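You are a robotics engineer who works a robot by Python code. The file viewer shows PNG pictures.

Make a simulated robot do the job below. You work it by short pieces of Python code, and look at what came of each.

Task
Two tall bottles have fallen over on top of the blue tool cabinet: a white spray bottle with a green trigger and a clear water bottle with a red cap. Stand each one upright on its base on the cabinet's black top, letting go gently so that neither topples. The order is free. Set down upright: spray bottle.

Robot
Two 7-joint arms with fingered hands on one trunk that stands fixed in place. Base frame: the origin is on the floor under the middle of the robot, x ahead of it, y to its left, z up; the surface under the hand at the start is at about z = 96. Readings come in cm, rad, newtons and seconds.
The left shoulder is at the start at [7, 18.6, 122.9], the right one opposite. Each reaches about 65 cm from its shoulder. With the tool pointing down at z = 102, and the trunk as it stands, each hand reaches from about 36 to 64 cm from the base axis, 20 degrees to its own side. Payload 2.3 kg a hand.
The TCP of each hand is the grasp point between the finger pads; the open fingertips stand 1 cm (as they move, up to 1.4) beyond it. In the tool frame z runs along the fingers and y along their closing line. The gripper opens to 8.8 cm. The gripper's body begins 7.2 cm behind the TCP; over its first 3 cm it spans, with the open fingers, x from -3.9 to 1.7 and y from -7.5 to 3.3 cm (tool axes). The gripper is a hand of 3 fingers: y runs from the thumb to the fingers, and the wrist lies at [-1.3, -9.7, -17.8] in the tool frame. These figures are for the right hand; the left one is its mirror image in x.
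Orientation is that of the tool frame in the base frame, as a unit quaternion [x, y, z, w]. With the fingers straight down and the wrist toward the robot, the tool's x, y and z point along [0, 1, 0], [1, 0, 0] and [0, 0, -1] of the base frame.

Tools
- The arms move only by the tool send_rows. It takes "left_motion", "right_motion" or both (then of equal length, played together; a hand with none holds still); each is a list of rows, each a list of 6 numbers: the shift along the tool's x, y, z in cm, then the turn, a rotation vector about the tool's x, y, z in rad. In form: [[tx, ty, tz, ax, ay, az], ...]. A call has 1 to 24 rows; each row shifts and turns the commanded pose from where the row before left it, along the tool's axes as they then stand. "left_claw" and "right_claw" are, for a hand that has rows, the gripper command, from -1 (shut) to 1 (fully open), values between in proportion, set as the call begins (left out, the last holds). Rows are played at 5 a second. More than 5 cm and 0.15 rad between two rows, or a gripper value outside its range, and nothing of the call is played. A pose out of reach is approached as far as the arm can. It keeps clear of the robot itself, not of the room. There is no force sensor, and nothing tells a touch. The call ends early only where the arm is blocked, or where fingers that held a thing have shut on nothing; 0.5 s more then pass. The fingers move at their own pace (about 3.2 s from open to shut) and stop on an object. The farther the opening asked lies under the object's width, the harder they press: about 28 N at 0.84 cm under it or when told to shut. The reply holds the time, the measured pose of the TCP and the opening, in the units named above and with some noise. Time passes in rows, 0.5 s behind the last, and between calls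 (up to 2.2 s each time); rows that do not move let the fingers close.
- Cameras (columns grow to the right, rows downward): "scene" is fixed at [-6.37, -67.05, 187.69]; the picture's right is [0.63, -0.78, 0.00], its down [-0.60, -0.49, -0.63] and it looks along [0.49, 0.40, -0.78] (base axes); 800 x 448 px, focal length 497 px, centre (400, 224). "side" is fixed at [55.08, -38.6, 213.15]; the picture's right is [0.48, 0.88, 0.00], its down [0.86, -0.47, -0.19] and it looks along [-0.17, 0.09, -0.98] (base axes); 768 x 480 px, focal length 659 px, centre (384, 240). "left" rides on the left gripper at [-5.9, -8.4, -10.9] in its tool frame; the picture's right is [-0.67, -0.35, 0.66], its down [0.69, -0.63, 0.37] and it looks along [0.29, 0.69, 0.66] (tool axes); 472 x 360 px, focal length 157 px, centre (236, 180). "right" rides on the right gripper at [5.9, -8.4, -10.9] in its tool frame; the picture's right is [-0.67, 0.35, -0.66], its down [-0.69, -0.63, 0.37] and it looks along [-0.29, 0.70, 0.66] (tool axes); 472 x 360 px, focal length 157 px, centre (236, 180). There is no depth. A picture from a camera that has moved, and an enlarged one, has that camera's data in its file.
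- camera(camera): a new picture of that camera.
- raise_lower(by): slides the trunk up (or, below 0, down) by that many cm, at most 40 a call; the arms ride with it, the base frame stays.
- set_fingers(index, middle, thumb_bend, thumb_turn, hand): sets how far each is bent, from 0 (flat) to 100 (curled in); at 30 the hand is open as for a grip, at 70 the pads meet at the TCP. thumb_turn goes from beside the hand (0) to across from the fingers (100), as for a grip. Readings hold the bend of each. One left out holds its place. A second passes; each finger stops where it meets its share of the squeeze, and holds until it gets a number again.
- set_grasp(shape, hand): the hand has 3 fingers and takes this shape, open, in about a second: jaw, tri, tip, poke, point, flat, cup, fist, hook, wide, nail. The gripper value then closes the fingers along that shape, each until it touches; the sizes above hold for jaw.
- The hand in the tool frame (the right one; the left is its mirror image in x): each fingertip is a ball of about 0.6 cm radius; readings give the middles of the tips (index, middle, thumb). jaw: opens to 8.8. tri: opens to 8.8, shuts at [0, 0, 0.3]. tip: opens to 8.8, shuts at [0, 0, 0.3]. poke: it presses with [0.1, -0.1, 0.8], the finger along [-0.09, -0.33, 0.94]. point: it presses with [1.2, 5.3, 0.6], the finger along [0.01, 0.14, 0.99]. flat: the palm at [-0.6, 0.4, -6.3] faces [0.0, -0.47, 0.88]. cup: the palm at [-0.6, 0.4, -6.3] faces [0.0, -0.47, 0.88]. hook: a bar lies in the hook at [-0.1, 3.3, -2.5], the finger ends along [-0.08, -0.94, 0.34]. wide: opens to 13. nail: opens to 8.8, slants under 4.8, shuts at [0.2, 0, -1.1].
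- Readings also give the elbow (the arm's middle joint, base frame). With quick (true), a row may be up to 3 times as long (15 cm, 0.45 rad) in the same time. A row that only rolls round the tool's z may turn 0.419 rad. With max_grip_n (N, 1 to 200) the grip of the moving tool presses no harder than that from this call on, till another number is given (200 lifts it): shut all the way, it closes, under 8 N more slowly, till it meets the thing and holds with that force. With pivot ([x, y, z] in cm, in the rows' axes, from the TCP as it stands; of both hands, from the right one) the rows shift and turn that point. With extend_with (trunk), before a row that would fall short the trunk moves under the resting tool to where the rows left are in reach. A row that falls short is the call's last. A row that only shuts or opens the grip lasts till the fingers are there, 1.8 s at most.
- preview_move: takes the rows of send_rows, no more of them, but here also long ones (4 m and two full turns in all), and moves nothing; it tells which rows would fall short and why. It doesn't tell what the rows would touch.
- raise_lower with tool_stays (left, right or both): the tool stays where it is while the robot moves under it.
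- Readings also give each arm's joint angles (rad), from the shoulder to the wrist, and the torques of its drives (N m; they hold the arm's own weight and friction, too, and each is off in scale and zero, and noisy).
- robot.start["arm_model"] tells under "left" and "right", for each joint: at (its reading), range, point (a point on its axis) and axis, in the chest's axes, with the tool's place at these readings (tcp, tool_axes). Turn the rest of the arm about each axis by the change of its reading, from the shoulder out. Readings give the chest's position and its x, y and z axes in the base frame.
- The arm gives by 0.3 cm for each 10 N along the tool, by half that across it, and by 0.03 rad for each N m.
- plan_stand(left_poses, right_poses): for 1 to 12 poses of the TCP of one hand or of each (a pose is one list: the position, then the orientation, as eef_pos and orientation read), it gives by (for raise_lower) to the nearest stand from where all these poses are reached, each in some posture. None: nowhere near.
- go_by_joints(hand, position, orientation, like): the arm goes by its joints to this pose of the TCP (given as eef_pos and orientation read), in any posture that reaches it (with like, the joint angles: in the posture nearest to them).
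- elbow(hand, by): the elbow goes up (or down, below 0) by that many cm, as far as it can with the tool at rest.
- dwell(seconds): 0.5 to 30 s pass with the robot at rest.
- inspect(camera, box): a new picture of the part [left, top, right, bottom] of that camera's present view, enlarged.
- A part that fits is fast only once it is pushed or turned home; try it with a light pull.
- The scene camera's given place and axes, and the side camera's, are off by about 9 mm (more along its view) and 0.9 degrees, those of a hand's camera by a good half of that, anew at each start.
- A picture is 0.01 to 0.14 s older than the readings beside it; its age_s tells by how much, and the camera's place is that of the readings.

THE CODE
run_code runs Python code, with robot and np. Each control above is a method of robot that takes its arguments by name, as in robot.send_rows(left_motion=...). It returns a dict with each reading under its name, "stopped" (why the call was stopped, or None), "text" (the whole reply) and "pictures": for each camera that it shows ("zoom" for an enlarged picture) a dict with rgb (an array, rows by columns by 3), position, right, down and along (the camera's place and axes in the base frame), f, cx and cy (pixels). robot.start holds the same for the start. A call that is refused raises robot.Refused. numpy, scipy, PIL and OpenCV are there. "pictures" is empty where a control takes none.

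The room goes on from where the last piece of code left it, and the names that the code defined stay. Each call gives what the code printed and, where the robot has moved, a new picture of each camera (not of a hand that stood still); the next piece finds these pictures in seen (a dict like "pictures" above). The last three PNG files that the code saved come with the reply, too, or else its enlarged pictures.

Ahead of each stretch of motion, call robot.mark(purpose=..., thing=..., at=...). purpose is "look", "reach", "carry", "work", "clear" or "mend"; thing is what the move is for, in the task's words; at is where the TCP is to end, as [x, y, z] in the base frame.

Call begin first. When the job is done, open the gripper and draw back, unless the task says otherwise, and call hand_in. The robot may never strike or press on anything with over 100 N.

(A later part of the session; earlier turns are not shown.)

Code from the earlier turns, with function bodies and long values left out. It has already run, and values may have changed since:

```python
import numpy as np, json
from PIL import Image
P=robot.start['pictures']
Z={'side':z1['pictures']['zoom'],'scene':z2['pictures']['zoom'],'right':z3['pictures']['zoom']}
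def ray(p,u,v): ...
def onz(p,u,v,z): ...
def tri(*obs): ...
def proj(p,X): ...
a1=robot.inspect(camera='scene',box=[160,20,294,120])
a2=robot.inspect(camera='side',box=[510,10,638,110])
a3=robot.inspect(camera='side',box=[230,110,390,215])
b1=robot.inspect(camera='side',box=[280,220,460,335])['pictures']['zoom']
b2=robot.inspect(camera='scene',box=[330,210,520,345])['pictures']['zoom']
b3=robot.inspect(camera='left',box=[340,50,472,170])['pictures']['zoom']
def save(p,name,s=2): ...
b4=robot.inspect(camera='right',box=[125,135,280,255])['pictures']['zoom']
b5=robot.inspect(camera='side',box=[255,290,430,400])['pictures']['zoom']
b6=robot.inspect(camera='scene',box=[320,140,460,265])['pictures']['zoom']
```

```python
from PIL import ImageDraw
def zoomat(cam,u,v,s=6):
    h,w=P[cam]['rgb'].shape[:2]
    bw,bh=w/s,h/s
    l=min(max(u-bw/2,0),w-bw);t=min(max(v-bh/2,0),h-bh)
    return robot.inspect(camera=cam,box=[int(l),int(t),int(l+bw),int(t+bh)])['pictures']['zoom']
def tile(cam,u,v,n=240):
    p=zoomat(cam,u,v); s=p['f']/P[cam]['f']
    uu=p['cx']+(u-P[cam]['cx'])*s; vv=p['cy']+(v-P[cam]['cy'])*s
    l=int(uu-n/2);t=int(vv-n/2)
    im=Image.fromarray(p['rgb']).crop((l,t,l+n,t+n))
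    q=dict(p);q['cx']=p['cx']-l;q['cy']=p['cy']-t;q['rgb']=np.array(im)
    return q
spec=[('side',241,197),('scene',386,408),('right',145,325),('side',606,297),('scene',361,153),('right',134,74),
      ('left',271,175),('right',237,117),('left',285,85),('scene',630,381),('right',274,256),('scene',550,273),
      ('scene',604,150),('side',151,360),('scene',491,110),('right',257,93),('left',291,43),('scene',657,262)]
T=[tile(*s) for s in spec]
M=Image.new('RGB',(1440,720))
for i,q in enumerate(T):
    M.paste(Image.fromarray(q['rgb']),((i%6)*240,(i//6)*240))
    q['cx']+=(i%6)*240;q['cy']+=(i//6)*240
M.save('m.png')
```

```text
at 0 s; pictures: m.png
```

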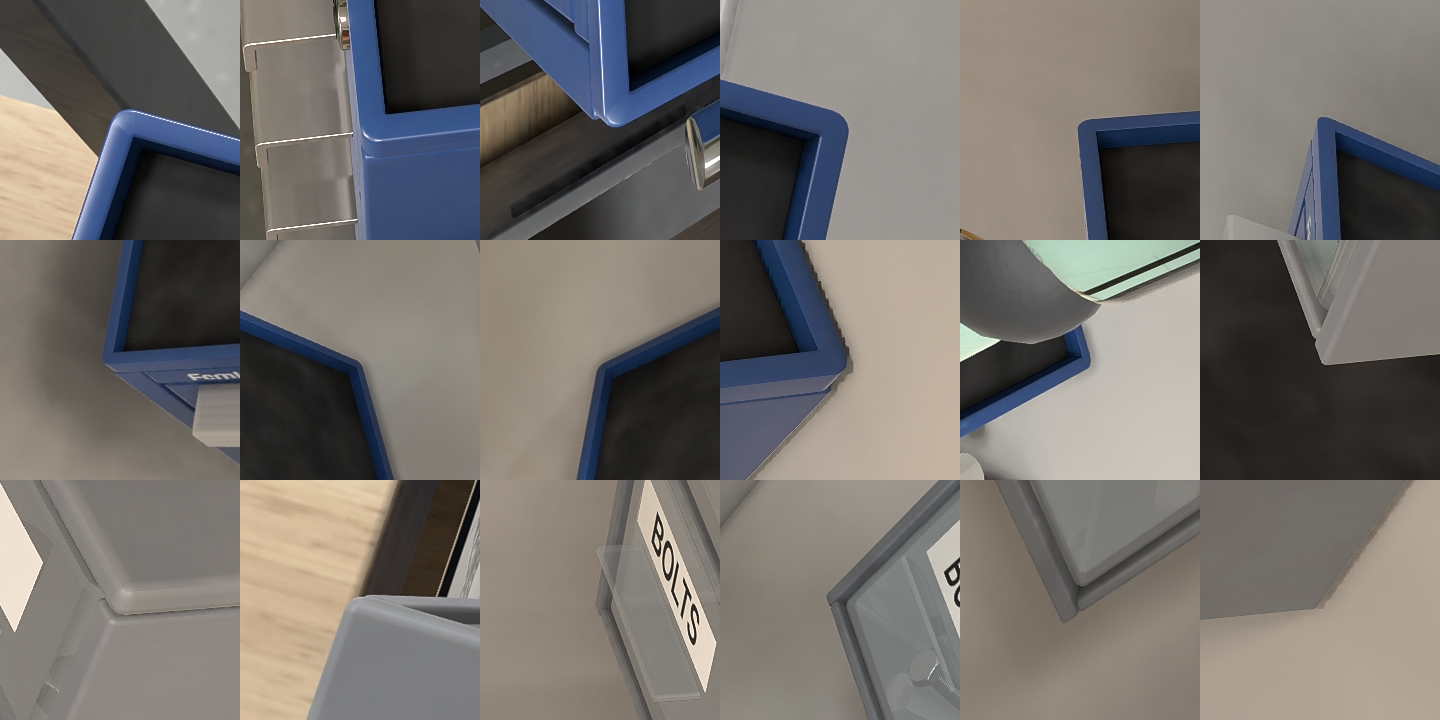

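```python
from scipy.spatial.transform import Rotation as R
from scipy.optimize import least_squares
S=robot.start
def n(p,u,v,s=1): return ((u/s-p['cx'])/p['f'],(v/s-p['cy'])/p['f'])
A1,A2,A3=[a['pictures']['zoom'] for a in (a1,a2,a3)]
obs={
'c_nr':[('side',n(T[0],133,138)),('scene',n(T[1],387,113)),('right',n(T[2],630,91))],
'c_nl':[('side',n(T[3],820,135)),('scene',n(T[4],1095,134)),('right',n(T[5],1336,132)),('left',n(T[6],116,352))],
'c_fl':[('right',n(T[7],356,369)),('left',n(T[8],605,372))],
'c_fr':[('scene',n(T[9],818,351)),('right',n(T[10],1079,356))],
'floor_nl':[('side',n(T[3],804,141)),('scene',n(T[4],1100,151))],
'L1':[('side',n(b1,1032,336,2)),('scene',n(b2,577,295,2)),('left',n(b3,819,821,3)),('right',n(b4,341,343,3))],
'L2':[('side',n(b1,930,766,2)),('scene',n(b2,853,265,2)),('right',n(b4,623,352,3))],
'L3':[('side',n(b1,1362,413,2)),('scene',n(b2,546,124,2)),('left',n(b3,449,881,3)),('right',n(b4,312,125,3))],
'L4':[('side',n(b1,1265,846,2)),('scene',n(b2,812,97,2)),('right',n(b4,590,165,3))],
'bc1':[('side',n(b1,1224,523,2)),('scene',n(b2,644,154,2)),('left',n(b3,551,755,3)),('right',n(b4,432,194,3))],
'bc2':[('side',n(b1,1189,669,2)),('scene',n(b2,736,146,2)),('left',n(b3,542,662,3)),('right',n(b4,528,205,3))],
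'droptip':[('side',n(b5,549,320,2)),('scene',n(b2,1106,493,2)),('right',n(b4,868,645,3))],
'T':[('side',n(b5,821,555,2)),('scene',n(b2,1155,301,2)),('right',n(b4,913,457,3)),('left',n(b3,1022,107,3))],
'w_ll':[('scene',n(T[14],597,608)),('right',n(T[15],828,603)),('left',n(T[16],1066,623))],
'w_ur':[('scene',n(T[12],116,603)),('side',n(T[13],350,601))],
}
def tips(S,h):
    Rm=R.from_quat(S[h+'_orientation']); return Rm.apply(np.array(S[h+'_fingertips']))+np.array(S[h+'_eef_pos'])
tl,tr=tips(S,'left'),tips(S,'right')
known=[(tl[0],'scene',n(A1,574,267)),(tl[2],'scene',n(A1,367,385)),(tl[1],'scene',n(A1,549,258)),
 (tl[0],'side',n(A2,401,425)),(tl[2],'side',n(A2,211,111)),
 (tr[0],'side',n(A3,433,401)),(tr[0],'scene',n(b6,829,513,2)),(tr[1],'scene',n(b6,884,545,2)),(tr[2],'scene',n(b6,540,818,2)),
 (tr[0],'right',n(b4,1115,338,3)),(tr[1],'right',n(b4,1186,417,3))]
cams=['scene','side','left','right']
def cam_of(x,c):
    i=cams.index(c);d=x[6*i:6*i+6];p=P[c]
    Rm=R.from_rotvec(d[3:]).as_matrix()@np.array([p['right'],p['down'],p['along']]).T
    return p['position']+d[:3],Rm
names=list(obs)
def init(k):
    return tri(*[(dict(P[c],f=1,cx=0,cy=0),*uv) for c,uv in obs[k]])[0]
x0=np.r_[np.zeros(24),np.concatenate([init(k) for k in names])]
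def res(x,verbose=False):
    C={c:cam_of(x,c) for c in cams};r=[]
    for j,k in enumerate(names):
        X=x[24+3*j:27+3*j]
        for c,uv in obs[k]:
            d=C[c][1].T@(X-C[c][0]); e=(d[:2]/d[2]-uv)*P[c]['f']
            r+=list(e/(0.8 if k[0]=='w' else 0.25))
            if verbose and np.abs(e).max()>0.4: print(k,c,e.round(2))
    for X,c,uv in known:
        d=C[c][1].T@(X-C[c][0]); e=(d[:2]/d[2]-uv)*d[2]; r+=list(e/0.15)
        if verbose: print('tip',c,e.round(2))
    for i,c in enumerate(cams):
        s=1 if i<2 else 0.55
        r+=list(x[6*i:6*i+3]/(0.7*s))+list(x[6*i+3:6*i+6]/(0.01*s))
    zs=[x[24+3*j+2] for j in range(4)]
    r+=list((np.array(zs)-np.mean(zs))/0.05)
    return np.array(r)
sol=least_squares(res,x0,loss='soft_l1');res(sol.x,True)
XC=sol.x
print(XC[:24].reshape(4,6).round(3))
s2=np.sqrt(.5)
def uv(X): X=np.array(X,float); return np.array([(X[0]+X[1])*s2,(X[0]-X[1])*s2,X[2]])
def xy(u,v,z): return np.array([(u+v)*s2,(u-v)*s2,z])
for j,k in enumerate(names): print(k,XC[24+3*j:27+3*j].round(2),uv(XC[24+3*j:27+3*j]).round(2))
```

```text
tip scene [-0.    0.12]
tip scene [-0.1  -0.01]
tip scene [ 0.23 -0.  ]
tip side [-0.09  0.  ]
tip side [ 0.13 -0.05]
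tip side [0.01 0.03]
tip scene [0.01 0.03]
tip scene [-0.05  0.04]
tip scene [ 0.01 -0.02]
tip right [-0.01 -0.02]
tip right [-0.04 -0.04]
[[-0.899  0.318 -0.398 -0.001 -0.012 -0.015]
 [-0.25   0.217  0.007 -0.004 -0.004 -0.011]
 [ 0.     0.228 -0.505  0.003 -0.001  0.005]
 [ 0.136 -0.124 -0.539  0.003  0.004  0.002]]
c_nr [ 16.69 -46.55  97.25] [-21.11  44.71  97.25]
c_nl [63.58  0.49 97.23] [45.31 44.61 97.23]
c_fl [ 95.28 -30.86  97.23] [45.55 89.19 97.23]
c_fr [ 48.11 -77.89  97.23] [-21.06  89.09  97.23]
floor_nl [63.58  0.32 96.26] [45.18 44.73 96.26]
L1 [ 40.79 -27.34 101.3 ] [  9.51  48.18 101.3 ]
L2 [ 47.46 -33.45 101.03] [  9.91  57.21 101.03]
L3 [ 45.51 -22.21 101.45] [ 16.47  47.88 101.45]
L4 [ 52.17 -28.34 101.22] [ 16.85  56.93 101.22]
bc1 [ 46.13 -25.9  102.13] [ 14.3   50.93 102.13]
bc2 [ 48.36 -27.99 102.07] [ 14.41  53.99 102.07]
droptip [ 43.93 -45.19 103.22] [ -0.89  63.02 103.22]
T [ 50.31 -42.77 104.08] [  5.33  65.82 104.08]
w_ll [ 72.67 -28.99 120.5 ] [ 30.88  71.88 120.5 ]
w_ur [ 43.07 -58.49 147.  ] [-10.91  71.81 147.  ]
at 0 s; pictures: none, as the robot has not moved
```

```python
def fix(p,c):
    i=cams.index(c);d=XC[6*i:6*i+6];q=dict(p)
    if c in('scene','side'):
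        Rm=R.from_rotvec(d[3:]); q['position']=p['position']+d[:3]
    else:
        M0=np.array([P[c][a] for a in('right','down','along')]).T; M1=np.array([p[a] for a in('right','down','along')]).T
        D=M1@M0.T; Rm=R.from_rotvec(D@d[3:]); q['position']=p['position']+D@d[:3]
    for a in('right','down','along'): q[a]=Rm.apply(np.array(p[a]))
    return q
B1,B2,B3,B4,B5,B6=fix(b1,'side'),fix(b2,'scene'),fix(b3,'left'),fix(b4,'right'),fix(b5,'side'),fix(b6,'scene')
np.set_printoptions(precision=2,suppress=True,linewidth=160)
print('spray outline')
for nm,a,b in [('base',(1410,397),(1295,897)),('body top',(1000,301),(885,801)),('sh1',(900,304),(790,752)),('sh2',(750,344),(680,650)),('neck low',(560,385),(530,522)),('neck hi',(440,362),(408,489)),('collar',(350,327),(313,480)),('head top',(175,158),(116,450))]:
    pa,pb=uv(onz(B1,a[0]/2,a[1]/2,99.1)),uv(onz(B1,b[0]/2,b[1]/2,99.1)); print(nm,pa,pb,(pa+pb)/2,np.linalg.norm(pa-pb).round(2))
print('base c',uv(onz(B1,1397/2,655/2,101)),'trig tip',uv(onz(B1,500/2,242/2,99)),'nozzle',uv(onz(B1,245/2,95/2,99)))
print('collar c',uv(tri((B1,372/2,412/2),(B2,783/2,663/2),(B4,531/3,790/3))[0]))
print('nozzle c',uv(tri((B1,240/2,128/2),(B2,642/2,814/2),(B4,372/3,990/3))[0]))
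print('cap c',uv(tri((B5,1347/2,683/2),(B2,1061/2,118/2),(B4,787/3,232/3),(B3,487/3,402/3))[0]))
print('water')
for nm,a,b in [('label lo',(342,194),(226,573)),('label hi',(926,354),(815,746)),('sh',(1020,385),(915,768)),('cap',(1420,612),(1378,784))]:
    pa,pb=uv(onz(B5,a[0]/2,a[1]/2,100.1)),uv(onz(B5,b[0]/2,b[1]/2,100.1)); print(nm,pa,pb,(pa+pb)/2,np.linalg.norm(pa-pb).round(2))
print('base',uv(onz(B5,228/2,185/2,100.1)),uv(onz(B5,124/2,520/2,100.1)),uv(onz(B2,1220/2,735/2,100.1)))
ZS=fix(Z['side'],'side')
print('stamp',[uv(onz(ZS,*q,98)) for q in [(77,278),(118,284),(97,371),(54,362)]],uv(onz(ZS,69,320,101.5)))
print('tape',[uv(onz(ZS,*q,100.5)) for q in [(663,260),(760,285),(750,333),(652,303)]])
PS=fix(P['side'],'side');PC=fix(P['scene'],'scene')
print('wall foot',uv(onz(PS,577,280,0)),uv(onz(PS,635,10,0)))
```

```text
spray outline
base [17.42 46.9  99.1 ] [17.81 57.59 99.1 ] [17.62 52.25 99.1 ] 10.69
body top [ 8.63 47.28 99.1 ] [ 9.16 58.   99.1 ] [ 8.89 52.64 99.1 ] 10.73
sh1 [ 6.62 47.92 99.1 ] [ 6.99 57.56 99.1 ] [ 6.81 52.74 99.1 ] 9.65
sh2 [ 3.83 49.59 99.1 ] [ 4.21 56.16 99.1 ] [ 4.02 52.87 99.1 ] 6.58
neck low [ 0.24 51.51 99.1 ] [ 0.46 54.45 99.1 ] [ 0.35 52.98 99.1 ] 2.94
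neck hi [-2.31 51.73 99.1 ] [-2.19 54.48 99.1 ] [-2.25 53.1  99.1 ] 2.75
collar [-4.34 51.53 99.1 ] [-4.15 54.84 99.1 ] [-4.25 53.18 99.1 ] 3.31
head top [-8.94 49.08 99.1 ] [-8.29 55.35 99.1 ] [-8.62 52.22 99.1 ] 6.3
base c [ 18.43  52.43 101.  ] trig tip [-1.84 48.92 99.  ] nozzle [-7.94 47.37 99.  ]
collar c [-3.35 53.09 99.18]
nozzle c [-7.8  48.18 99.24]
cap c [ 15.65  65.3  100.51]
water
label lo [ -5.86  61.67 100.1 ] [ -5.84  69.27 100.1 ] [ -5.85  65.47 100.1 ] 7.6
label hi [  6.02  61.54 100.1 ] [  6.06  69.31 100.1 ] [  6.04  65.42 100.1 ] 7.77
sh [  7.95  61.61 100.1 ] [  8.03  69.18 100.1 ] [  7.99  65.4  100.1 ] 7.57
cap [ 16.59  63.68 100.1 ] [ 16.67  67.04 100.1 ] [ 16.63  65.36 100.1 ] 3.36
base [ -8.06  62.12 100.1 ] [ -8.05  68.85 100.1 ] [ -7.64  65.43 100.1 ]
stamp [array([-16.31,  65.12,  98.  ]), array([-13.32,  64.72,  98.  ]), array([-12.84,  71.04,  98.  ]), array([-16.01,  71.28,  98.  ])] [-15.08  68.08 101.5 ]
tape [array([ 23.96,  52.56, 100.5 ]), array([ 31.01,  52.4 , 100.5 ]), array([ 31.13,  55.86, 100.5 ]), array([ 23.97,  55.71, 100.5 ])]
wall foot [64.18 22.81  0.  ] [ 62.71 -76.18   0.  ]
at 0 s; pictures: none, as the robot has not moved
```

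```python
FA1,FA2,FA3=fix(A1,'scene'),fix(A2,'side'),fix(A3,'side')
def totool(S,h,X): return R.from_quat(S[h+'_orientation']).inv().apply(np.array(X)-S[h+'_eef_pos'])
for nm,a,b in [('iMCP',(497,143),(413,232)),('iPIP disk',(546,216),(383,346)),('iDIP disk',(569,251),(383,400)),('itip',(574,267),(401,425)),('mPIP',(549,172),(474,362)),('tCMC',(380,172),(325,45)),('tMCP',(368,265),(268,80)),('tIP disk',(376,345),(216,102)),('ttip',(367,385),(211,111))]:
    X,e=tri((FA1,*a),(FA2,*b)); print(nm,totool(S,'left',X),e)
for nm,a,b in [('mMCP',(815,385),(324,290)),('mPIP',(921,429),(358,420))]:
    X,e=tri((B6,a[0]/2,a[1]/2),(FA3,*b)); print(nm,totool(S,'right',X),e)
# palm lower outline on plane tool x=-1
def onplane(p,u,v,X0,nrm):
    o,d=ray(p,u,v); return o+d*((X0-o)@nrm)/(d@nrm)
Rl=R.from_quat(S['left_orientation'])
for q in [(300,174),(410,170),(450,169),(480,163)]:
    print(q,totool(S,'left',onplane(FA1,*q,np.array(S['left_eef_pos'])+Rl.apply([-1.5,0,0]),Rl.apply([1,0,0]))))
AM=S['arm_model']['right']
def fk(q,dz=0,full=False):
    pts=np.array(AM['point'],float);ax=np.array(AM['axis'],float)
    Rm=np.eye(3);t=np.zeros(3);out=[]
    for i in range(7):
        a=ax[i]/np.linalg.norm(ax[i]);th=q[i]-AM['at'][i]
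        K=np.array([[0,-a[2],a[1]],[a[2],0,-a[0]],[-a[1],a[0],0]]);Ri=np.eye(3)+np.sin(th)*K+(1-np.cos(th))*K@K
        out.append(Rm@pts[i]+t)
        t=t+Rm@(pts[i]-Ri@pts[i]);Rm=Rm@Ri
    C=np.array(S['chest axes']).T;c=np.array(S['chest position'])+[0,0,dz]
    p=C@(Rm@np.array(AM['tcp'])+t)+c;Rt=C@Rm@np.array(AM['tool_axes']).T
    if full: return p,Rt,np.array(out)@C.T+c
    return p,Rt
p,Rt,J=fk(S['right_joint angles'],full=True);print(p,Rt,J,[uv(j) for j in J],sep='\n')
print(np.linalg.norm(J[3]-J[1]),np.linalg.norm(J[5]-J[3]),totool(S,'right',J[5]),totool(S,'right',J[6]))
```

```text
iMCP [-0.94  2.41 -6.88] [0.11, 0.11]
iPIP disk [-1.3   3.62 -3.31] [0.0, 0.0]
iDIP disk [-1.12  4.39 -1.28] [0.01, 0.01]
itip [-0.46  4.92  0.01] [0.0, 0.0]
mPIP [ 0.2   5.22 -3.81] [0.01, 0.01]
tCMC [-0.72 -2.42 -7.95] [0.09, 0.09]
tMCP [-0.49 -3.63 -4.57] [0.13, 0.13]
tIP disk [-0.78 -4.6  -1.85] [0.02, 0.02]
ttip [-0.13 -5.08 -0.01] [0.0, 0.0]
mMCP [-0.86  2.69 -6.72] [0.04, 0.04]
mPIP [-1.61  5.36 -3.62] [0.06, 0.06]
(300, 174) [-1.5  -5.73 -9.75]
(410, 170) [-1.5  -1.63 -7.9 ]
(450, 169) [-1.5  -0.05 -7.17]
(480, 163) [-1.5   1.23 -6.79]
[ 26.61 -35.69 129.2 ]
[[ 0.  1.  0.]
 [ 1. -0.  0.]
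 [ 0.  0. -1.]]
[[  7.09 -13.27 122.95]
 [  7.09 -18.64 122.95]
 [  8.54 -17.26 129.52]
 [ 12.46 -16.27 145.19]
 [ 14.26 -22.85 147.26]
 [ 16.89 -36.96 146.95]
 [ 20.21 -36.96 142.57]]
[array([ -4.37,  14.39, 122.95]), array([ -8.17,  18.19, 122.95]), array([ -6.17,  18.24, 129.52]), array([ -2.69,  20.31, 145.19]), array([ -6.07,  26.24, 147.26]), array([-14.2 ,  38.08, 146.95]), array([-11.85,  40.42, 142.57])]
22.99925582883237 21.237993213804984 [ -1.15 -10.09 -17.71] [ -1.15  -6.76 -13.33]
at 0 s; pictures: none, as the robot has not moved
```

```python
U=np.array([s2,s2,0]);V=np.array([s2,-s2,0]);ZZ=np.array([0,0,1.])
Rdown=R.from_matrix(np.array([U,V,-ZZ]).T)
def rv(a,deg): return R.from_rotvec(np.array(a)*np.radians(deg))
print('check',rv(V,90).apply(U))
lo,hi=np.array(AM['range']).T
def ik(p,Rm,q0,dz=0,w=0.02):
    Rm=Rm.as_matrix()
    def f(q):
        a,b=fk(q,dz); return np.r_[(a-p)/10,R.from_matrix(b@Rm.T).as_rotvec(),w*(q-q0)]
    s=least_squares(f,np.clip(q0,lo+.011,hi-.011),bounds=(lo+.01,hi-.01)); return s.x,np.linalg.norm(s.fun[:6])
def rows_from(p0,R0,poses):
    out=[]
    for p,Rm in poses:
        out.append([float(x) for x in np.r_[R0.inv().apply(p-p0),(R0.inv()*Rm).as_rotvec()]]);p0,R0=p,Rm
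    return out
p0=np.array(S['right_eef_pos']);R0=R.from_quat(S['right_orientation'])
Rw=rv(V,-10)*Rdown
keys=[(xy(3.5,65.4,110),Rw),(xy(3.5,65.4,100.3),Rw),(xy(0,65.4,107),rv(V,45)*Rw),(xy(-4,65,108),rv(ZZ,-25)*rv(V,90)*Rw),
 (xy(-12,60,110),rv(ZZ,-25)*rv(V,90)*Rw),(xy(-.5,53,108),Rdown),(xy(-.5,53,98.5),Rdown),(xy(5,53,112),rv(V,-45)*Rdown),(xy(14,53,115),rv(ZZ,25)*rv(V,-90)*Rdown)]
q=np.array(S['right_joint angles']);pp,RR=p0,R0
for p,Rm in keys:
    for t in np.linspace(0,1,9)[1:]:
        q,e=ik(pp+(p-pp)*t,RR*R.from_rotvec((RR.inv()*Rm).as_rotvec()*t),q)
    pp,RR=p,Rm;J=fk(q,full=True)[2]
    print(q,round(e,3),'elbow',uv(J[3]),'wrist',uv(J[5]),'z',uv(Rm.apply([0,0,1])))
r=robot.preview_move(right_motion=rows_from(p0,R0,keys));print(r)
FT14=fix(T[14],'scene')
print('handle',[uv(onz(B5,340/2,730/2,z)) for z in (122,124,126)],[uv(onplane(FT14,597,550,xy(uu,0,0),U)) for uu in (27,28,29)])
```

```text
check [0. 0. 1.]
[ 1.84 -0.06 -1.31  1.08 -1.96  0.83  2.92] 0.001 elbow [  7.    34.55 128.54] wrist [  5.32  55.7  127.72] z [-0.17  0.   -0.98]
[ 1.64 -0.04 -1.19  1.07 -1.85  0.61  2.9 ] 0.0 elbow [  7.18  35.31 123.62] wrist [  5.33  55.71 118.02] z [-0.17  0.   -0.98]
[ 2.08  0.44 -0.91  1.31 -1.32  0.92  2.15] 0.0 elbow [ -3.35  39.04 131.37] wrist [-11.23  55.71 120.83] z [ 0.57 -0.   -0.82]
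[ 2.12  0.84 -0.58  1.59 -0.72  1.26  1.8 ] 0.0 elbow [-11.54  40.18 128.77] wrist [-15.97  48.73 109.84] z [ 0.89  0.42 -0.17]
[ 2.28  0.9  -0.99  1.73 -0.88  1.54  1.91] 0.0 elbow [-14.37  39.11 130.21] wrist [-23.97  43.73 111.84] z [ 0.89  0.42 -0.17]
[ 2.09 -0.38 -1.17  2.09 -1.29  0.79  2.02] 0.0 elbow [ 10.3   27.44 133.08] wrist [ -1.78  43.31 125.77] z [ 0.  0. -1.]
[ 1.77 -0.33 -1.05  2.05 -0.81  0.79  1.8 ] 0.0 elbow [ 11.37  29.89 126.19] wrist [ -1.77  43.31 116.27] z [ 0.  0. -1.]
[ 1.1  -0.39 -2.56  1.42 -1.64  1.56  2.84] 0.055 elbow [ 11.44  27.1  114.86] wrist [ 16.85  44.43 125.89] z [-0.71  0.   -0.71]
[ 1.22 -0.39 -2.56  0.49 -2.22  1.55  2.99] 0.225 elbow [ 12.01  27.68 117.3 ] wrist [ 29.26  40.05 116.66] z [-0.91  0.42 -0.  ]
{'stopped': None, 'text': 'every row is in reach\nright fingertips at the last pose, as now bent (base frame): [[51.7, -29.4, 114.4], [51.8, -29.5, 115.8], [42.5, -25.9, 114.9]]', 'every row is in reach': '', 'right fingertips at the last pose, as now bent (base frame)': [[51.7, -29.4, 114.4], [51.8, -29.5, 115.8], [42.5, -25.9, 114.9]], 'pictures': {}}
handle [array([ -0.03,  70.43, 122.  ]), array([  0.23,  70.33, 124.  ]), array([  0.48,  70.23, 126.  ])] [array([ 27.  ,  70.09, 126.03]), array([ 28.  ,  70.44, 125.26]), array([ 29.  ,  70.8 , 124.48])]
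at 0 s; pictures: scene, side
```

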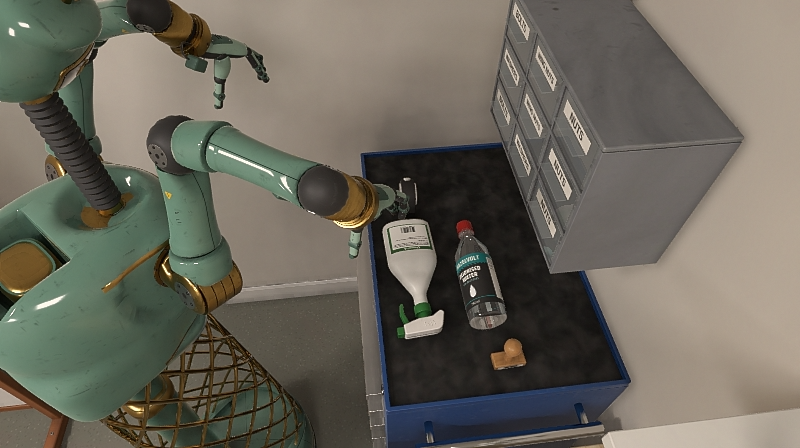

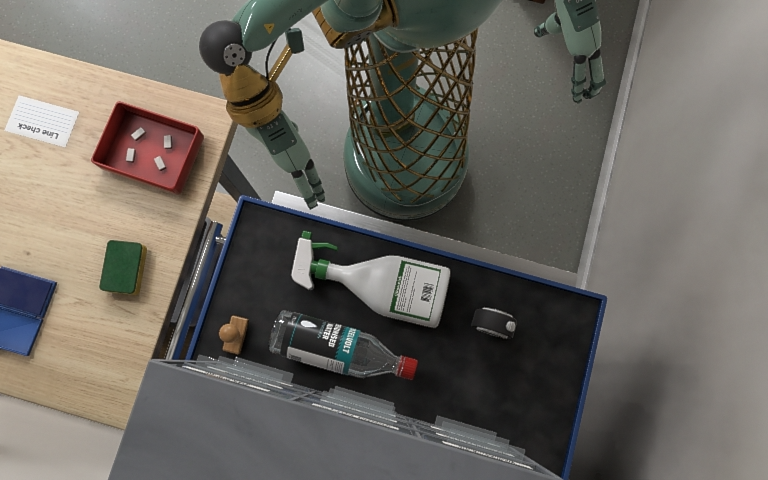

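```python
rng=np.random.default_rng(0)
def postures(p,Rm,N=40):
    out=[]
    for _ in range(N):
        q,e=ik(p,Rm,rng.uniform(lo+.1,hi-.1),w=0.002)
        if e<0.01: out.append(np.r_[q,uv(fk(q,full=True)[2][3]),np.minimum(q-lo,hi-q).min()])
    out=np.array(out); return out[np.argsort(out[:,2])]
for i in (1,3,6,7,8):
    print(i);print(postures(*keys[i],N=24))
```

```text
1
[[  1.16  -0.    -2.1    1.07  -1.03   1.13   2.99   5.6   34.72 114.81   0.01]
 [  1.86   0.12  -0.71   1.07  -2.67   0.38  -2.99   4.5   36.8  127.65   0.01]
 [  1.86   0.12  -0.71   1.07  -2.67   0.38  -2.99   4.5   36.8  127.65   0.01]
 [  1.88   0.15  -0.64   1.07  -2.85   0.36  -2.87   3.89  37.08 128.12   0.01]
 [  1.92   0.21  -0.53   1.07  -0.01  -0.35   0.47   2.89  37.52 128.7    0.61]
 [  2.     0.42  -0.16   1.07   2.24   0.46  -2.13  -0.9   38.99 129.54   0.62]
 [  1.94   0.75   0.49   1.07   1.5    0.81  -1.95  -6.5   40.71 127.29   1.03]
 [  1.91   0.78   0.56   1.07   1.44   0.85  -1.95  -6.97  40.82 126.86   1.04]
 [  1.9    0.79   0.6    1.07   1.42   0.86  -1.96  -7.15  40.86 126.67   1.04]
 [  1.85   0.83   0.73   1.07  -1.81  -0.92   1.17  -7.81  41.   125.87   1.04]
 [  1.75   0.89   0.96   1.07  -1.94  -1.01   1.14  -8.69  41.13 124.48   0.92]
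 [  1.73   0.9    1.01   1.07  -1.96  -1.03   1.13  -8.83  41.15 124.19   0.9 ]
 [  1.51   0.95   1.44   1.07   0.97   1.16  -2.09  -9.64  41.11 121.69   0.85]
 [  1.43   0.95   1.59   1.07   0.9    1.2   -2.13  -9.76  41.03 120.79   0.8 ]
 [  1.34   0.95   1.75   1.07  -2.32  -1.25   0.98  -9.79  40.92 119.82   0.54]
 [  1.26   0.93   1.91   1.07   0.75   1.28  -2.21  -9.74  40.78 118.91   0.66]
 [  1.05   0.86   2.32   1.07   0.53   1.38  -2.34  -9.06  40.19 116.3    0.24]
 [  1.05   0.86   2.33   1.07   0.52   1.38  -2.34  -9.04  40.18 116.26   0.23]]
3
[[ -0.35   0.84  -2.56   1.59   1.13   0.26  -1.91 -22.96  28.7  108.82   0.01]
 [ -0.34   0.84  -2.56   1.59  -2.02  -0.26   1.23 -22.95  28.7  108.8    0.01]
 [ -0.34   0.84  -2.56   1.59  -2.02  -0.26   1.23 -22.95  28.7  108.8    0.01]
 [  1.     0.17  -1.47   1.59  -2.72  -1.48  -0.08   0.68  35.58 110.77   0.14]
 [  1.07   0.18  -1.41   1.59   0.36   1.51   2.99   1.04  36.21 112.02   0.01]
 [  1.53   0.35  -1.01   1.59  -0.11   1.57   2.49  -0.24  39.68 120.87   0.44]
 [  2.85   1.36  -0.62   1.59  -1.07   0.76   1.34 -22.19  36.2  125.82   0.11]
 [  2.08   0.8   -0.61   1.59   2.46  -1.3   -1.3  -10.5   40.37 128.57   0.4 ]
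 [  2.78   1.34  -0.58   1.59   2.08  -0.78  -1.78 -21.81  36.43 126.13   0.18]
 [  2.26   0.98  -0.52   1.59  -0.83   1.14   1.67 -14.72  39.42 128.89   0.71]
 [  2.55   2.07   0.49   1.59   2.78  -0.09   2.99 -25.46  30.11 113.58   0.01]
 [  2.56   2.07   0.5    1.59   2.85  -0.09   2.92 -25.43  30.06 113.46   0.01]
 [  2.81   2.31   0.59   1.59   1.13   0.27  -1.93 -22.83  28.67 108.66   0.16]
 [  1.95   1.76   0.69   1.59   1.97  -0.41  -2.11 -25.61  32.94 120.26   0.81]
 [  1.89   1.74   0.73   1.59   1.97  -0.42  -2.09 -25.53  33.08 120.55   0.82]
 [  0.86   1.68   1.6    1.59   2.    -0.57  -1.95 -24.44  34.44 123.06   0.86]
 [  0.8    1.68   1.65   1.59  -1.14   0.58   1.19 -24.39  34.49 123.16   0.89]
 [  0.72   1.68   1.72   1.59   2.01  -0.59  -1.94 -24.3   34.58 123.3    0.84]
 [  0.7    1.68   1.74   1.59   2.01  -0.59  -1.94 -24.29  34.59 123.32   0.83]
 [  0.31   1.69   2.07   1.59  -1.12   0.63   1.24 -23.82  35.01 124.03   0.5 ]
 [ -0.34   1.8    2.56   1.59   2.08  -0.78  -1.78 -21.87  36.39 126.09   0.01]]
6
[[ -0.95   1.71  -2.56   2.05  -2.37  -1.17   1.65 -20.67  37.47 124.     0.01]
 [  0.4    0.02  -2.52   2.05   2.85  -1.73  -0.02  -1.96  27.03 102.64   0.01]
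 [  0.48  -0.08  -2.43   2.05  -0.38   1.68   2.99   0.55  26.59 103.39   0.01]
 [  1.63  -0.39  -1.2    2.05   2.32  -0.9   -1.2   12.15  28.96 123.43   0.01]
 [  1.63  -0.39  -1.2    2.05  -0.82   0.9    1.94  12.15  28.96 123.44   0.01]
 [  1.93  -0.22  -0.88   2.05  -0.75   0.65   1.58   9.63  31.21 129.5    0.18]
 [  2.25   0.17  -0.51   2.05  -0.12   0.39   0.55   1.52  34.86 135.48   0.46]
 [  2.26   0.18  -0.5    2.05  -0.09   0.38   0.5    1.16  34.99 135.59   0.46]
 [  2.31   0.28  -0.44   2.05   0.14   0.39   0.19  -0.99  35.66 136.07   0.46]
 [  2.32   0.31  -0.42   2.05   0.2    0.39   0.11  -1.55  35.83 136.15   0.46]
 [  2.46   0.65  -0.23   2.05   0.69   0.57  -0.67  -9.06  37.53 135.36   0.46]
 [  2.52   0.94  -0.08   2.05  -2.33  -0.79   2.1  -14.57  38.15 132.42   0.45]
 [  2.53   1.04  -0.02   2.05  -2.32  -0.87   2.   -16.15  38.19 131.04   0.44]
 [  2.16   1.44   0.63   2.05   0.77   1.18  -1.49 -20.72  37.44 123.85   0.46]
 [  1.96   1.46   0.85   2.05   0.76   1.21  -1.52 -20.95  37.31 123.14   0.46]
 [  1.58   1.48   1.26   2.05   0.75   1.24  -1.56 -21.19  37.14 122.27   0.46]
 [  1.31   1.49   1.53   2.05  -2.4   -1.25   1.56 -21.29  37.04 121.81   0.46]
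 [  1.26   1.49   1.59   2.05   0.74   1.26  -1.58 -21.31  37.02 121.72   0.46]
 [  1.26   1.49   1.59   2.05   0.74   1.26  -1.58 -21.31  37.02 121.72   0.46]
 [  1.19   1.49   1.67   2.05   0.74   1.26  -1.59 -21.34  37.   121.6    0.46]
 [  0.93   1.48   1.94   2.05  -2.41  -1.28   1.54 -21.42  36.9  121.13   0.45]
 [  0.67   1.47   2.22   2.05  -2.42  -1.3    1.51 -21.52  36.76 120.53   0.34]
 [  0.56   1.46   2.34   2.05  -2.42  -1.31   1.5  -21.56  36.69 120.23   0.23]]
7
[[ -1.06   2.56  -2.29   1.5   -1.85  -1.85   1.21  -3.22  38.97 131.49   0.01]
 [ -1.06   2.56  -2.29   1.5   -1.85  -1.85   1.21  -3.22  38.97 131.49   0.01]
 [ -1.07   2.54  -2.26   1.49   1.27   1.87  -1.94  -3.34  39.11 131.19   0.02]
 [ -1.11   2.52  -2.2    1.49  -1.91  -1.9    1.19  -3.56  39.39 130.58   0.04]
 [  2.25  -0.39  -0.51   1.49  -0.46  -0.85   0.78  10.04  25.51 134.95   0.01]
 [  2.25  -0.39  -0.51   1.49  -0.46  -0.85   0.78  10.04  25.51 134.95   0.01]
 [  2.27  -0.36  -0.47   1.49  -0.52  -0.87   0.82   9.66  25.85 135.3    0.04]
 [  2.36   0.01   0.     1.49   2.02   1.17  -1.99   4.27  30.95 137.49   0.41]
 [  2.25   0.4    0.51   1.49   1.55   1.6   -1.9   -1.1   36.53 134.9    0.4 ]
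 [  2.22   0.45   0.58   1.49  -1.65  -1.66   1.24  -1.69  37.18 134.2    0.35]
 [  2.19   0.49   0.66   1.49   1.44   1.72  -1.91  -2.18  37.73 133.49   0.29]
 [  1.93   0.67   1.11   1.49   1.11   2.    -2.    -4.04  40.03 128.86   0.01]]
8
[[  1.97  -0.39  -0.09   1.15  -1.38  -1.43   0.76  12.35  26.63 129.02   0.01]
 [  1.97  -0.39  -0.09   1.15  -1.38  -1.43   0.76  12.35  26.63 129.02   0.01]
 [  1.97  -0.35  -0.02   1.15   1.69   1.48  -2.38  11.96  27.4  129.19   0.06]
 [  1.97  -0.32   0.02   1.15   1.65   1.51  -2.38  11.75  27.82 129.25   0.08]
 [  1.93  -0.12   0.35   1.15  -1.82  -1.73   0.75   9.84  31.2  128.88   0.28]
 [  1.93  -0.11   0.37   1.15   1.31   1.74  -2.4    9.76  31.35 128.84   0.27]
 [  1.88  -0.02   0.54   1.15   1.13   1.84  -2.44   8.75  32.91 128.04   0.16]
 [  1.78   0.11   0.81   1.15  -2.31  -1.99   0.6    7.28  34.94 126.1    0.01]
 [  1.77   0.12   0.82   1.15   0.82   2.    -2.55   7.23  34.99 126.03   0.01]
 [  1.77   0.12   0.82   1.15   0.82   2.    -2.55   7.23  34.99 126.03   0.01]
 [  1.77   0.12   0.82   1.15  -2.32  -2.     0.6    7.23  35.   126.02   0.01]
 [  1.06   0.15   2.23   1.15   2.32  -2.    -0.25   5.23  33.94 112.89   0.01]
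 [  1.05   0.15   2.23   1.15  -0.82   2.     2.89   5.23  33.94 112.87   0.01]
 [  1.02   0.12   2.32   1.15   2.22  -1.95  -0.29   5.46  33.27 112.19   0.05]
 [  0.92   0.01   2.55   1.15   1.98  -1.83  -0.37   6.26  31.25 110.7    0.02]
 [  0.92   0.01   2.56   1.15  -1.17   1.82   2.77   6.3   31.18 110.65   0.01]
 [  0.92   0.01   2.56   1.15   1.97  -1.82  -0.38   6.3   31.18 110.66   0.01]
 [  0.92   0.01   2.56   1.15   1.97  -1.82  -0.38   6.3   31.18 110.66   0.01]]
at 0 s; pictures: none, as the robot has not moved
```

```python
from math import comb
def ease(t): return t*t*(3-2*t)
def bez(pts,s):
    m=len(pts)-1; return sum(comb(m,i)*s**i*(1-s)**(m-i)*np.array(p,float) for i,p in enumerate(pts))
def slerp(Ra,Rb,s): return Ra*R.from_rotvec((Ra.inv()*Rb).as_rotvec()*s)
cmd=[p0.copy(),R0]
def show(r):
    print('stopped',r['stopped'],'t',r['t'],'uvz',uv(r['right_eef_pos']),'cmd',uv(cmd[0]),'rot err deg',np.degrees(uv((R.from_quat(r['right_orientation'])*cmd[1].inv()).as_rotvec())))
    print('gap',r['right_finger_gap'],'bend',r['right_bend'],'tips',r['right_fingertips'])
    print('q',r['right_joint angles'],'tau',r['right_joint torques'],'elbow',uv(r['right_elbow']),'chest',r['chest position'])
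def go(poses,**kw):
    global last
    rows=rows_from(cmd[0],cmd[1],poses)
    last=robot.send_rows(right_motion=rows,**kw)
    cmd[0],cmd[1]=poses[-1]
    show(last)
    if last['stopped']: print(last['text'])
    return last
def prev(poses):
    rows=np.array(rows_from(cmd[0],cmd[1],poses))
    print('max step',np.linalg.norm(rows[:,:3],axis=1).max().round(2),np.linalg.norm(rows[:,3:],axis=1).max().round(3))
    print(robot.preview_move(right_motion=rows.tolist())['text'])
Rw=rv(V,-10)*Rdown
gW=xy(3.2,65.4,99.8)
preW=gW-7.5*Rw.apply([0,0,1])
def appr(s): return bez([p0,xy(0,54,119),preW-5*Rw.apply([0,0,1]),preW],s),slerp(R0,Rw,min(1,s*1.15))
for s in np.linspace(0,1,11):
    p,Rm=appr(s);print(uv(p),uv(p+Rm.apply([0,8,-3])),uv(p+Rm.apply([0,3.5,-8])))
ZT=96.22
def waterpath(s,g,Rg,edge0,edge1,yaw):
    Q=rv(ZZ,yaw*s**2)*rv(V,90*s)
    e=edge0+(edge1-edge0)*s+ZZ*0.6*min(1,s*5)
    return e+Q.apply(g-edge0),Q*Rg
e0=xy(-8.1,65.43,ZT)
for yaw in (-10,-25):
    e1=xy(-4,65,ZT)+rv(ZZ,yaw).apply(U*3.88)
    prev([appr(s) for s in np.linspace(0,1,11)[1:]]+[(gW,Rw)]+[waterpath(s,gW,Rw,e0,e1,yaw) for s in np.linspace(0,1,11)[1:]])
```

```text
[ -6.25  44.36 129.23] [ -0.59  50.03 132.22] [ -3.78  46.85 137.23]
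[ -4.41  47.29 126.26] [  0.77  53.42 129.19] [ -2.01  49.94 134.23]
[ -2.65  50.25 123.48] [  2.02  56.8  126.37] [ -0.35  53.04 131.43]
[ -1.01  53.16 120.89] [  3.11  60.08 123.75] [  1.19  56.09 128.81]
[  0.48  55.93 118.47] [  4.02  63.17 121.31] [  2.56  58.99 126.38]
[  1.8   58.5  116.22] [  4.72  66.   119.06] [  3.74  61.67 124.11]
[  2.89  60.77 114.13] [  5.18  68.49 116.98] [  4.7   64.05 122.01]
[  3.74  62.68 112.19] [  5.38  70.55 115.07] [  5.4   66.05 120.07]
[  4.32  64.14 110.39] [  5.3   72.11 113.31] [  5.82  67.59 118.27]
[  4.58  65.07 108.72] [  5.1   73.07 111.68] [  5.97  68.57 116.6 ]
[  4.5   65.4  107.19] [  5.02  73.4  110.14] [  5.89  68.9  115.06]
max step 7.5 0.161
every row is in reach
right fingertips at the last pose, as now bent (base frame): [[46.2, -52.4, 108.5], [46.2, -52.6, 107.1], [40.4, -44.4, 108.0]]
max step 7.5 0.178
every row is in reach
right fingertips at the last pose, as now bent (base frame): [[45.2, -53.1, 108.5], [45.1, -53.3, 107.1], [41.6, -43.9, 108.0]]
at 0 s; pictures: scene, side
```

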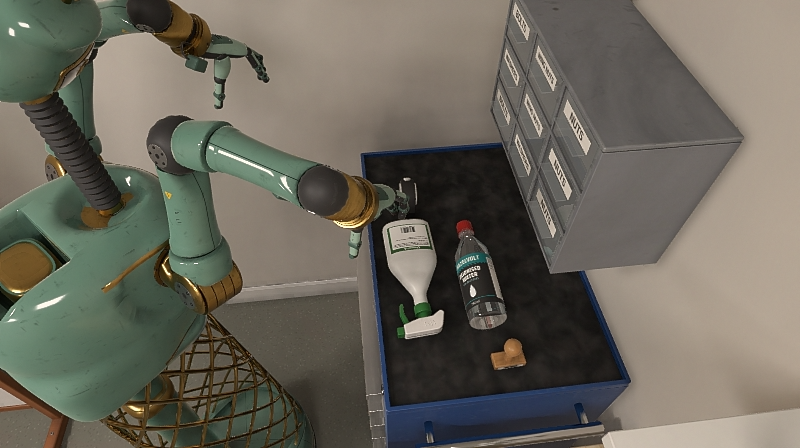

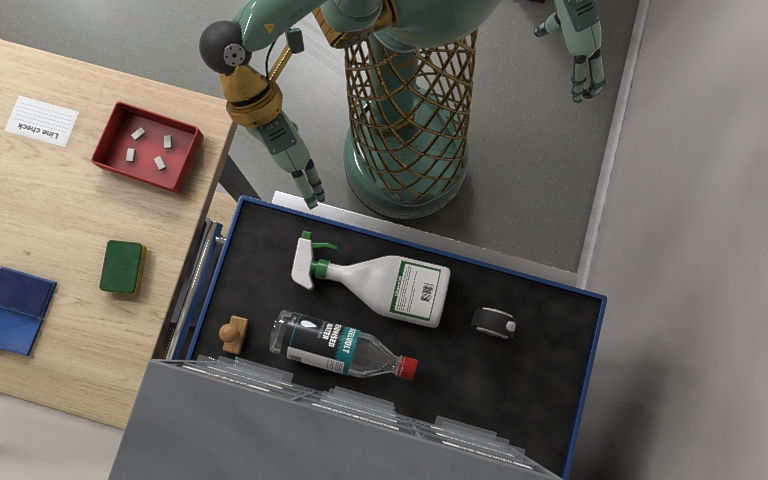

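```python
def appr(s): return bez([p0,xy(-0.5,53,117.5),preW-4*Rw.apply([0,0,1]),preW],s),slerp(R0,Rw,s)
robot.mark(purpose='reach',thing='water bottle',at=[float(x) for x in gW])
r=robot.set_grasp(shape='wide',hand='right');show(r)
r=go([appr(ease(t)) for t in np.linspace(0,1,15)[1:]],right_claw=0.65)
```

```text
stopped None t 0.9 uvz [ -6.24  44.36 129.2 ] cmd [ -6.25  44.36 129.23] rot err deg [0. 0. 0.]
gap 12.83 bend [14.0, 16.0, 0.0, 100.0] tips [[0.47, 6.8, -1.07], [-0.85, 7.03, -0.99], [-0.07, -7.05, -1.27]]
q [2.922, -0.202, -1.382, 1.751, -2.248, 1.443, 1.705] tau [2.31, -1.76, -0.63, -2.39, 0.42, -0.03, 0.05] elbow [ -2.69  20.15 145.18] chest [0.41, -0.25, 122.98]
stopped None t 4.8 uvz [  4.53  65.21 107.13] cmd [  4.5   65.4  107.19] rot err deg [-0.04  0.18 -0.15]
gap 10.85 bend [24.0, 23.0, 0.0, 100.0] tips [[0.45, 5.91, -0.47], [-0.93, 5.94, -0.21], [-0.02, -6.03, -0.44]]
q [1.766, -0.106, -1.33, 1.129, -1.862, 0.794, 2.897] tau [7.03, -0.25, -2.81, -1.09, 0.0, -0.3, 0.07] elbow [  8.03  33.87 127.25] chest [0.63, -0.28, 122.93]
at 5 s; pictures: scene, right, side
```

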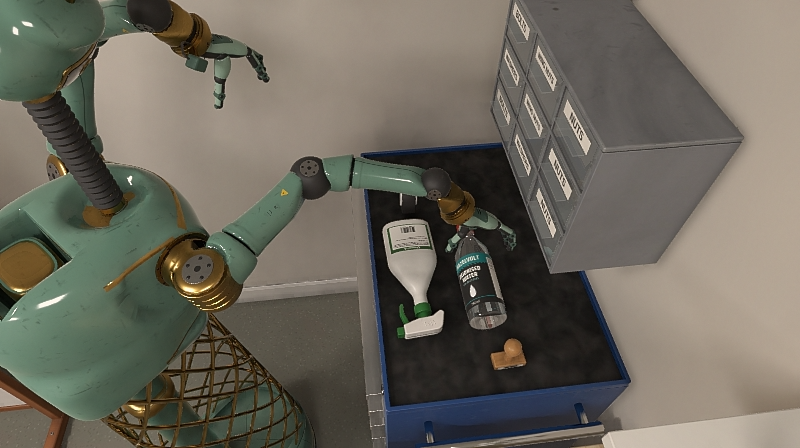

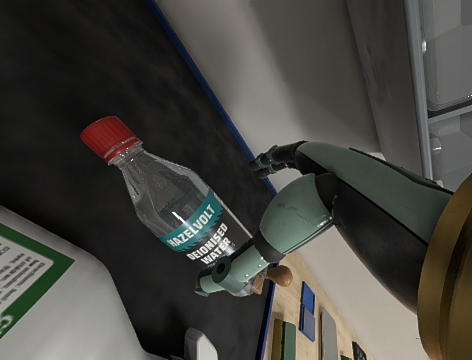

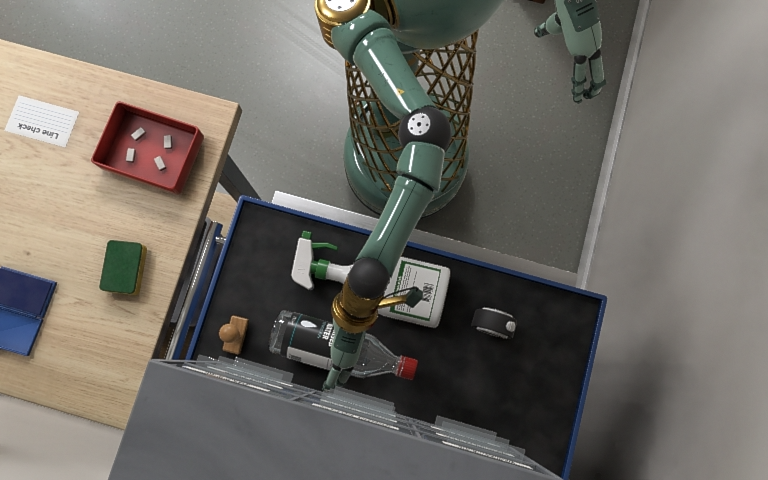

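```python
def ring(c,ax,r,a=None,r2=None,nn=2,N=40):
    ax=np.array(ax)/np.linalg.norm(ax)
    if a is None: a=np.cross(ax,[.3,.5,.8])
    a=a-ax*(a@ax);a=a/np.linalg.norm(a);b=np.cross(ax,a);t=np.linspace(0,2*np.pi,N)
    cs=np.sign(np.cos(t))*np.abs(np.cos(t))**(2/nn);sn=np.sign(np.sin(t))*np.abs(np.sin(t))**(2/nn)
    return c+np.outer(cs*r,a)+np.outer(sn*(r2 or r),b)
def watermodel(b,ax): return [ring(b+ax*h,ax,r) for h,r in [(0,3.5),(2.25,3.86),(14.15,3.88),(22.6,1.68),(24.7,1.68)]]
def look(cam,box,name,curves=(),pts=(),s=2):
    p=fix(robot.inspect(camera=cam,box=box)['pictures']['zoom'],cam)
    im=Image.fromarray(p['rgb']);im=im.resize((im.width*s,im.height*s),Image.LANCZOS);d=ImageDraw.Draw(im)
    for c in curves: d.line([tuple(x) for x in proj(p,c)*s],fill=(255,255,0),width=1)
    for X in pts:
        a=proj(p,X)*s;d.ellipse([a[0]-3,a[1]-3,a[0]+3,a[1]+3],fill=(255,0,255))
    im.save(name);return p
wm=watermodel(xy(-8.1,65.43,100.1),U)
look('scene',[420,190,550,340],'l1.png',wm,tips(last,'right'));look('right',[60,90,320,310],'l2.png',wm,tips(last,'right'));look('side',[255,290,430,400],'l3.png',wm,tips(last,'right'));
```

```text
at 5 s; pictures: l1.png, l2.png, l3.png
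```

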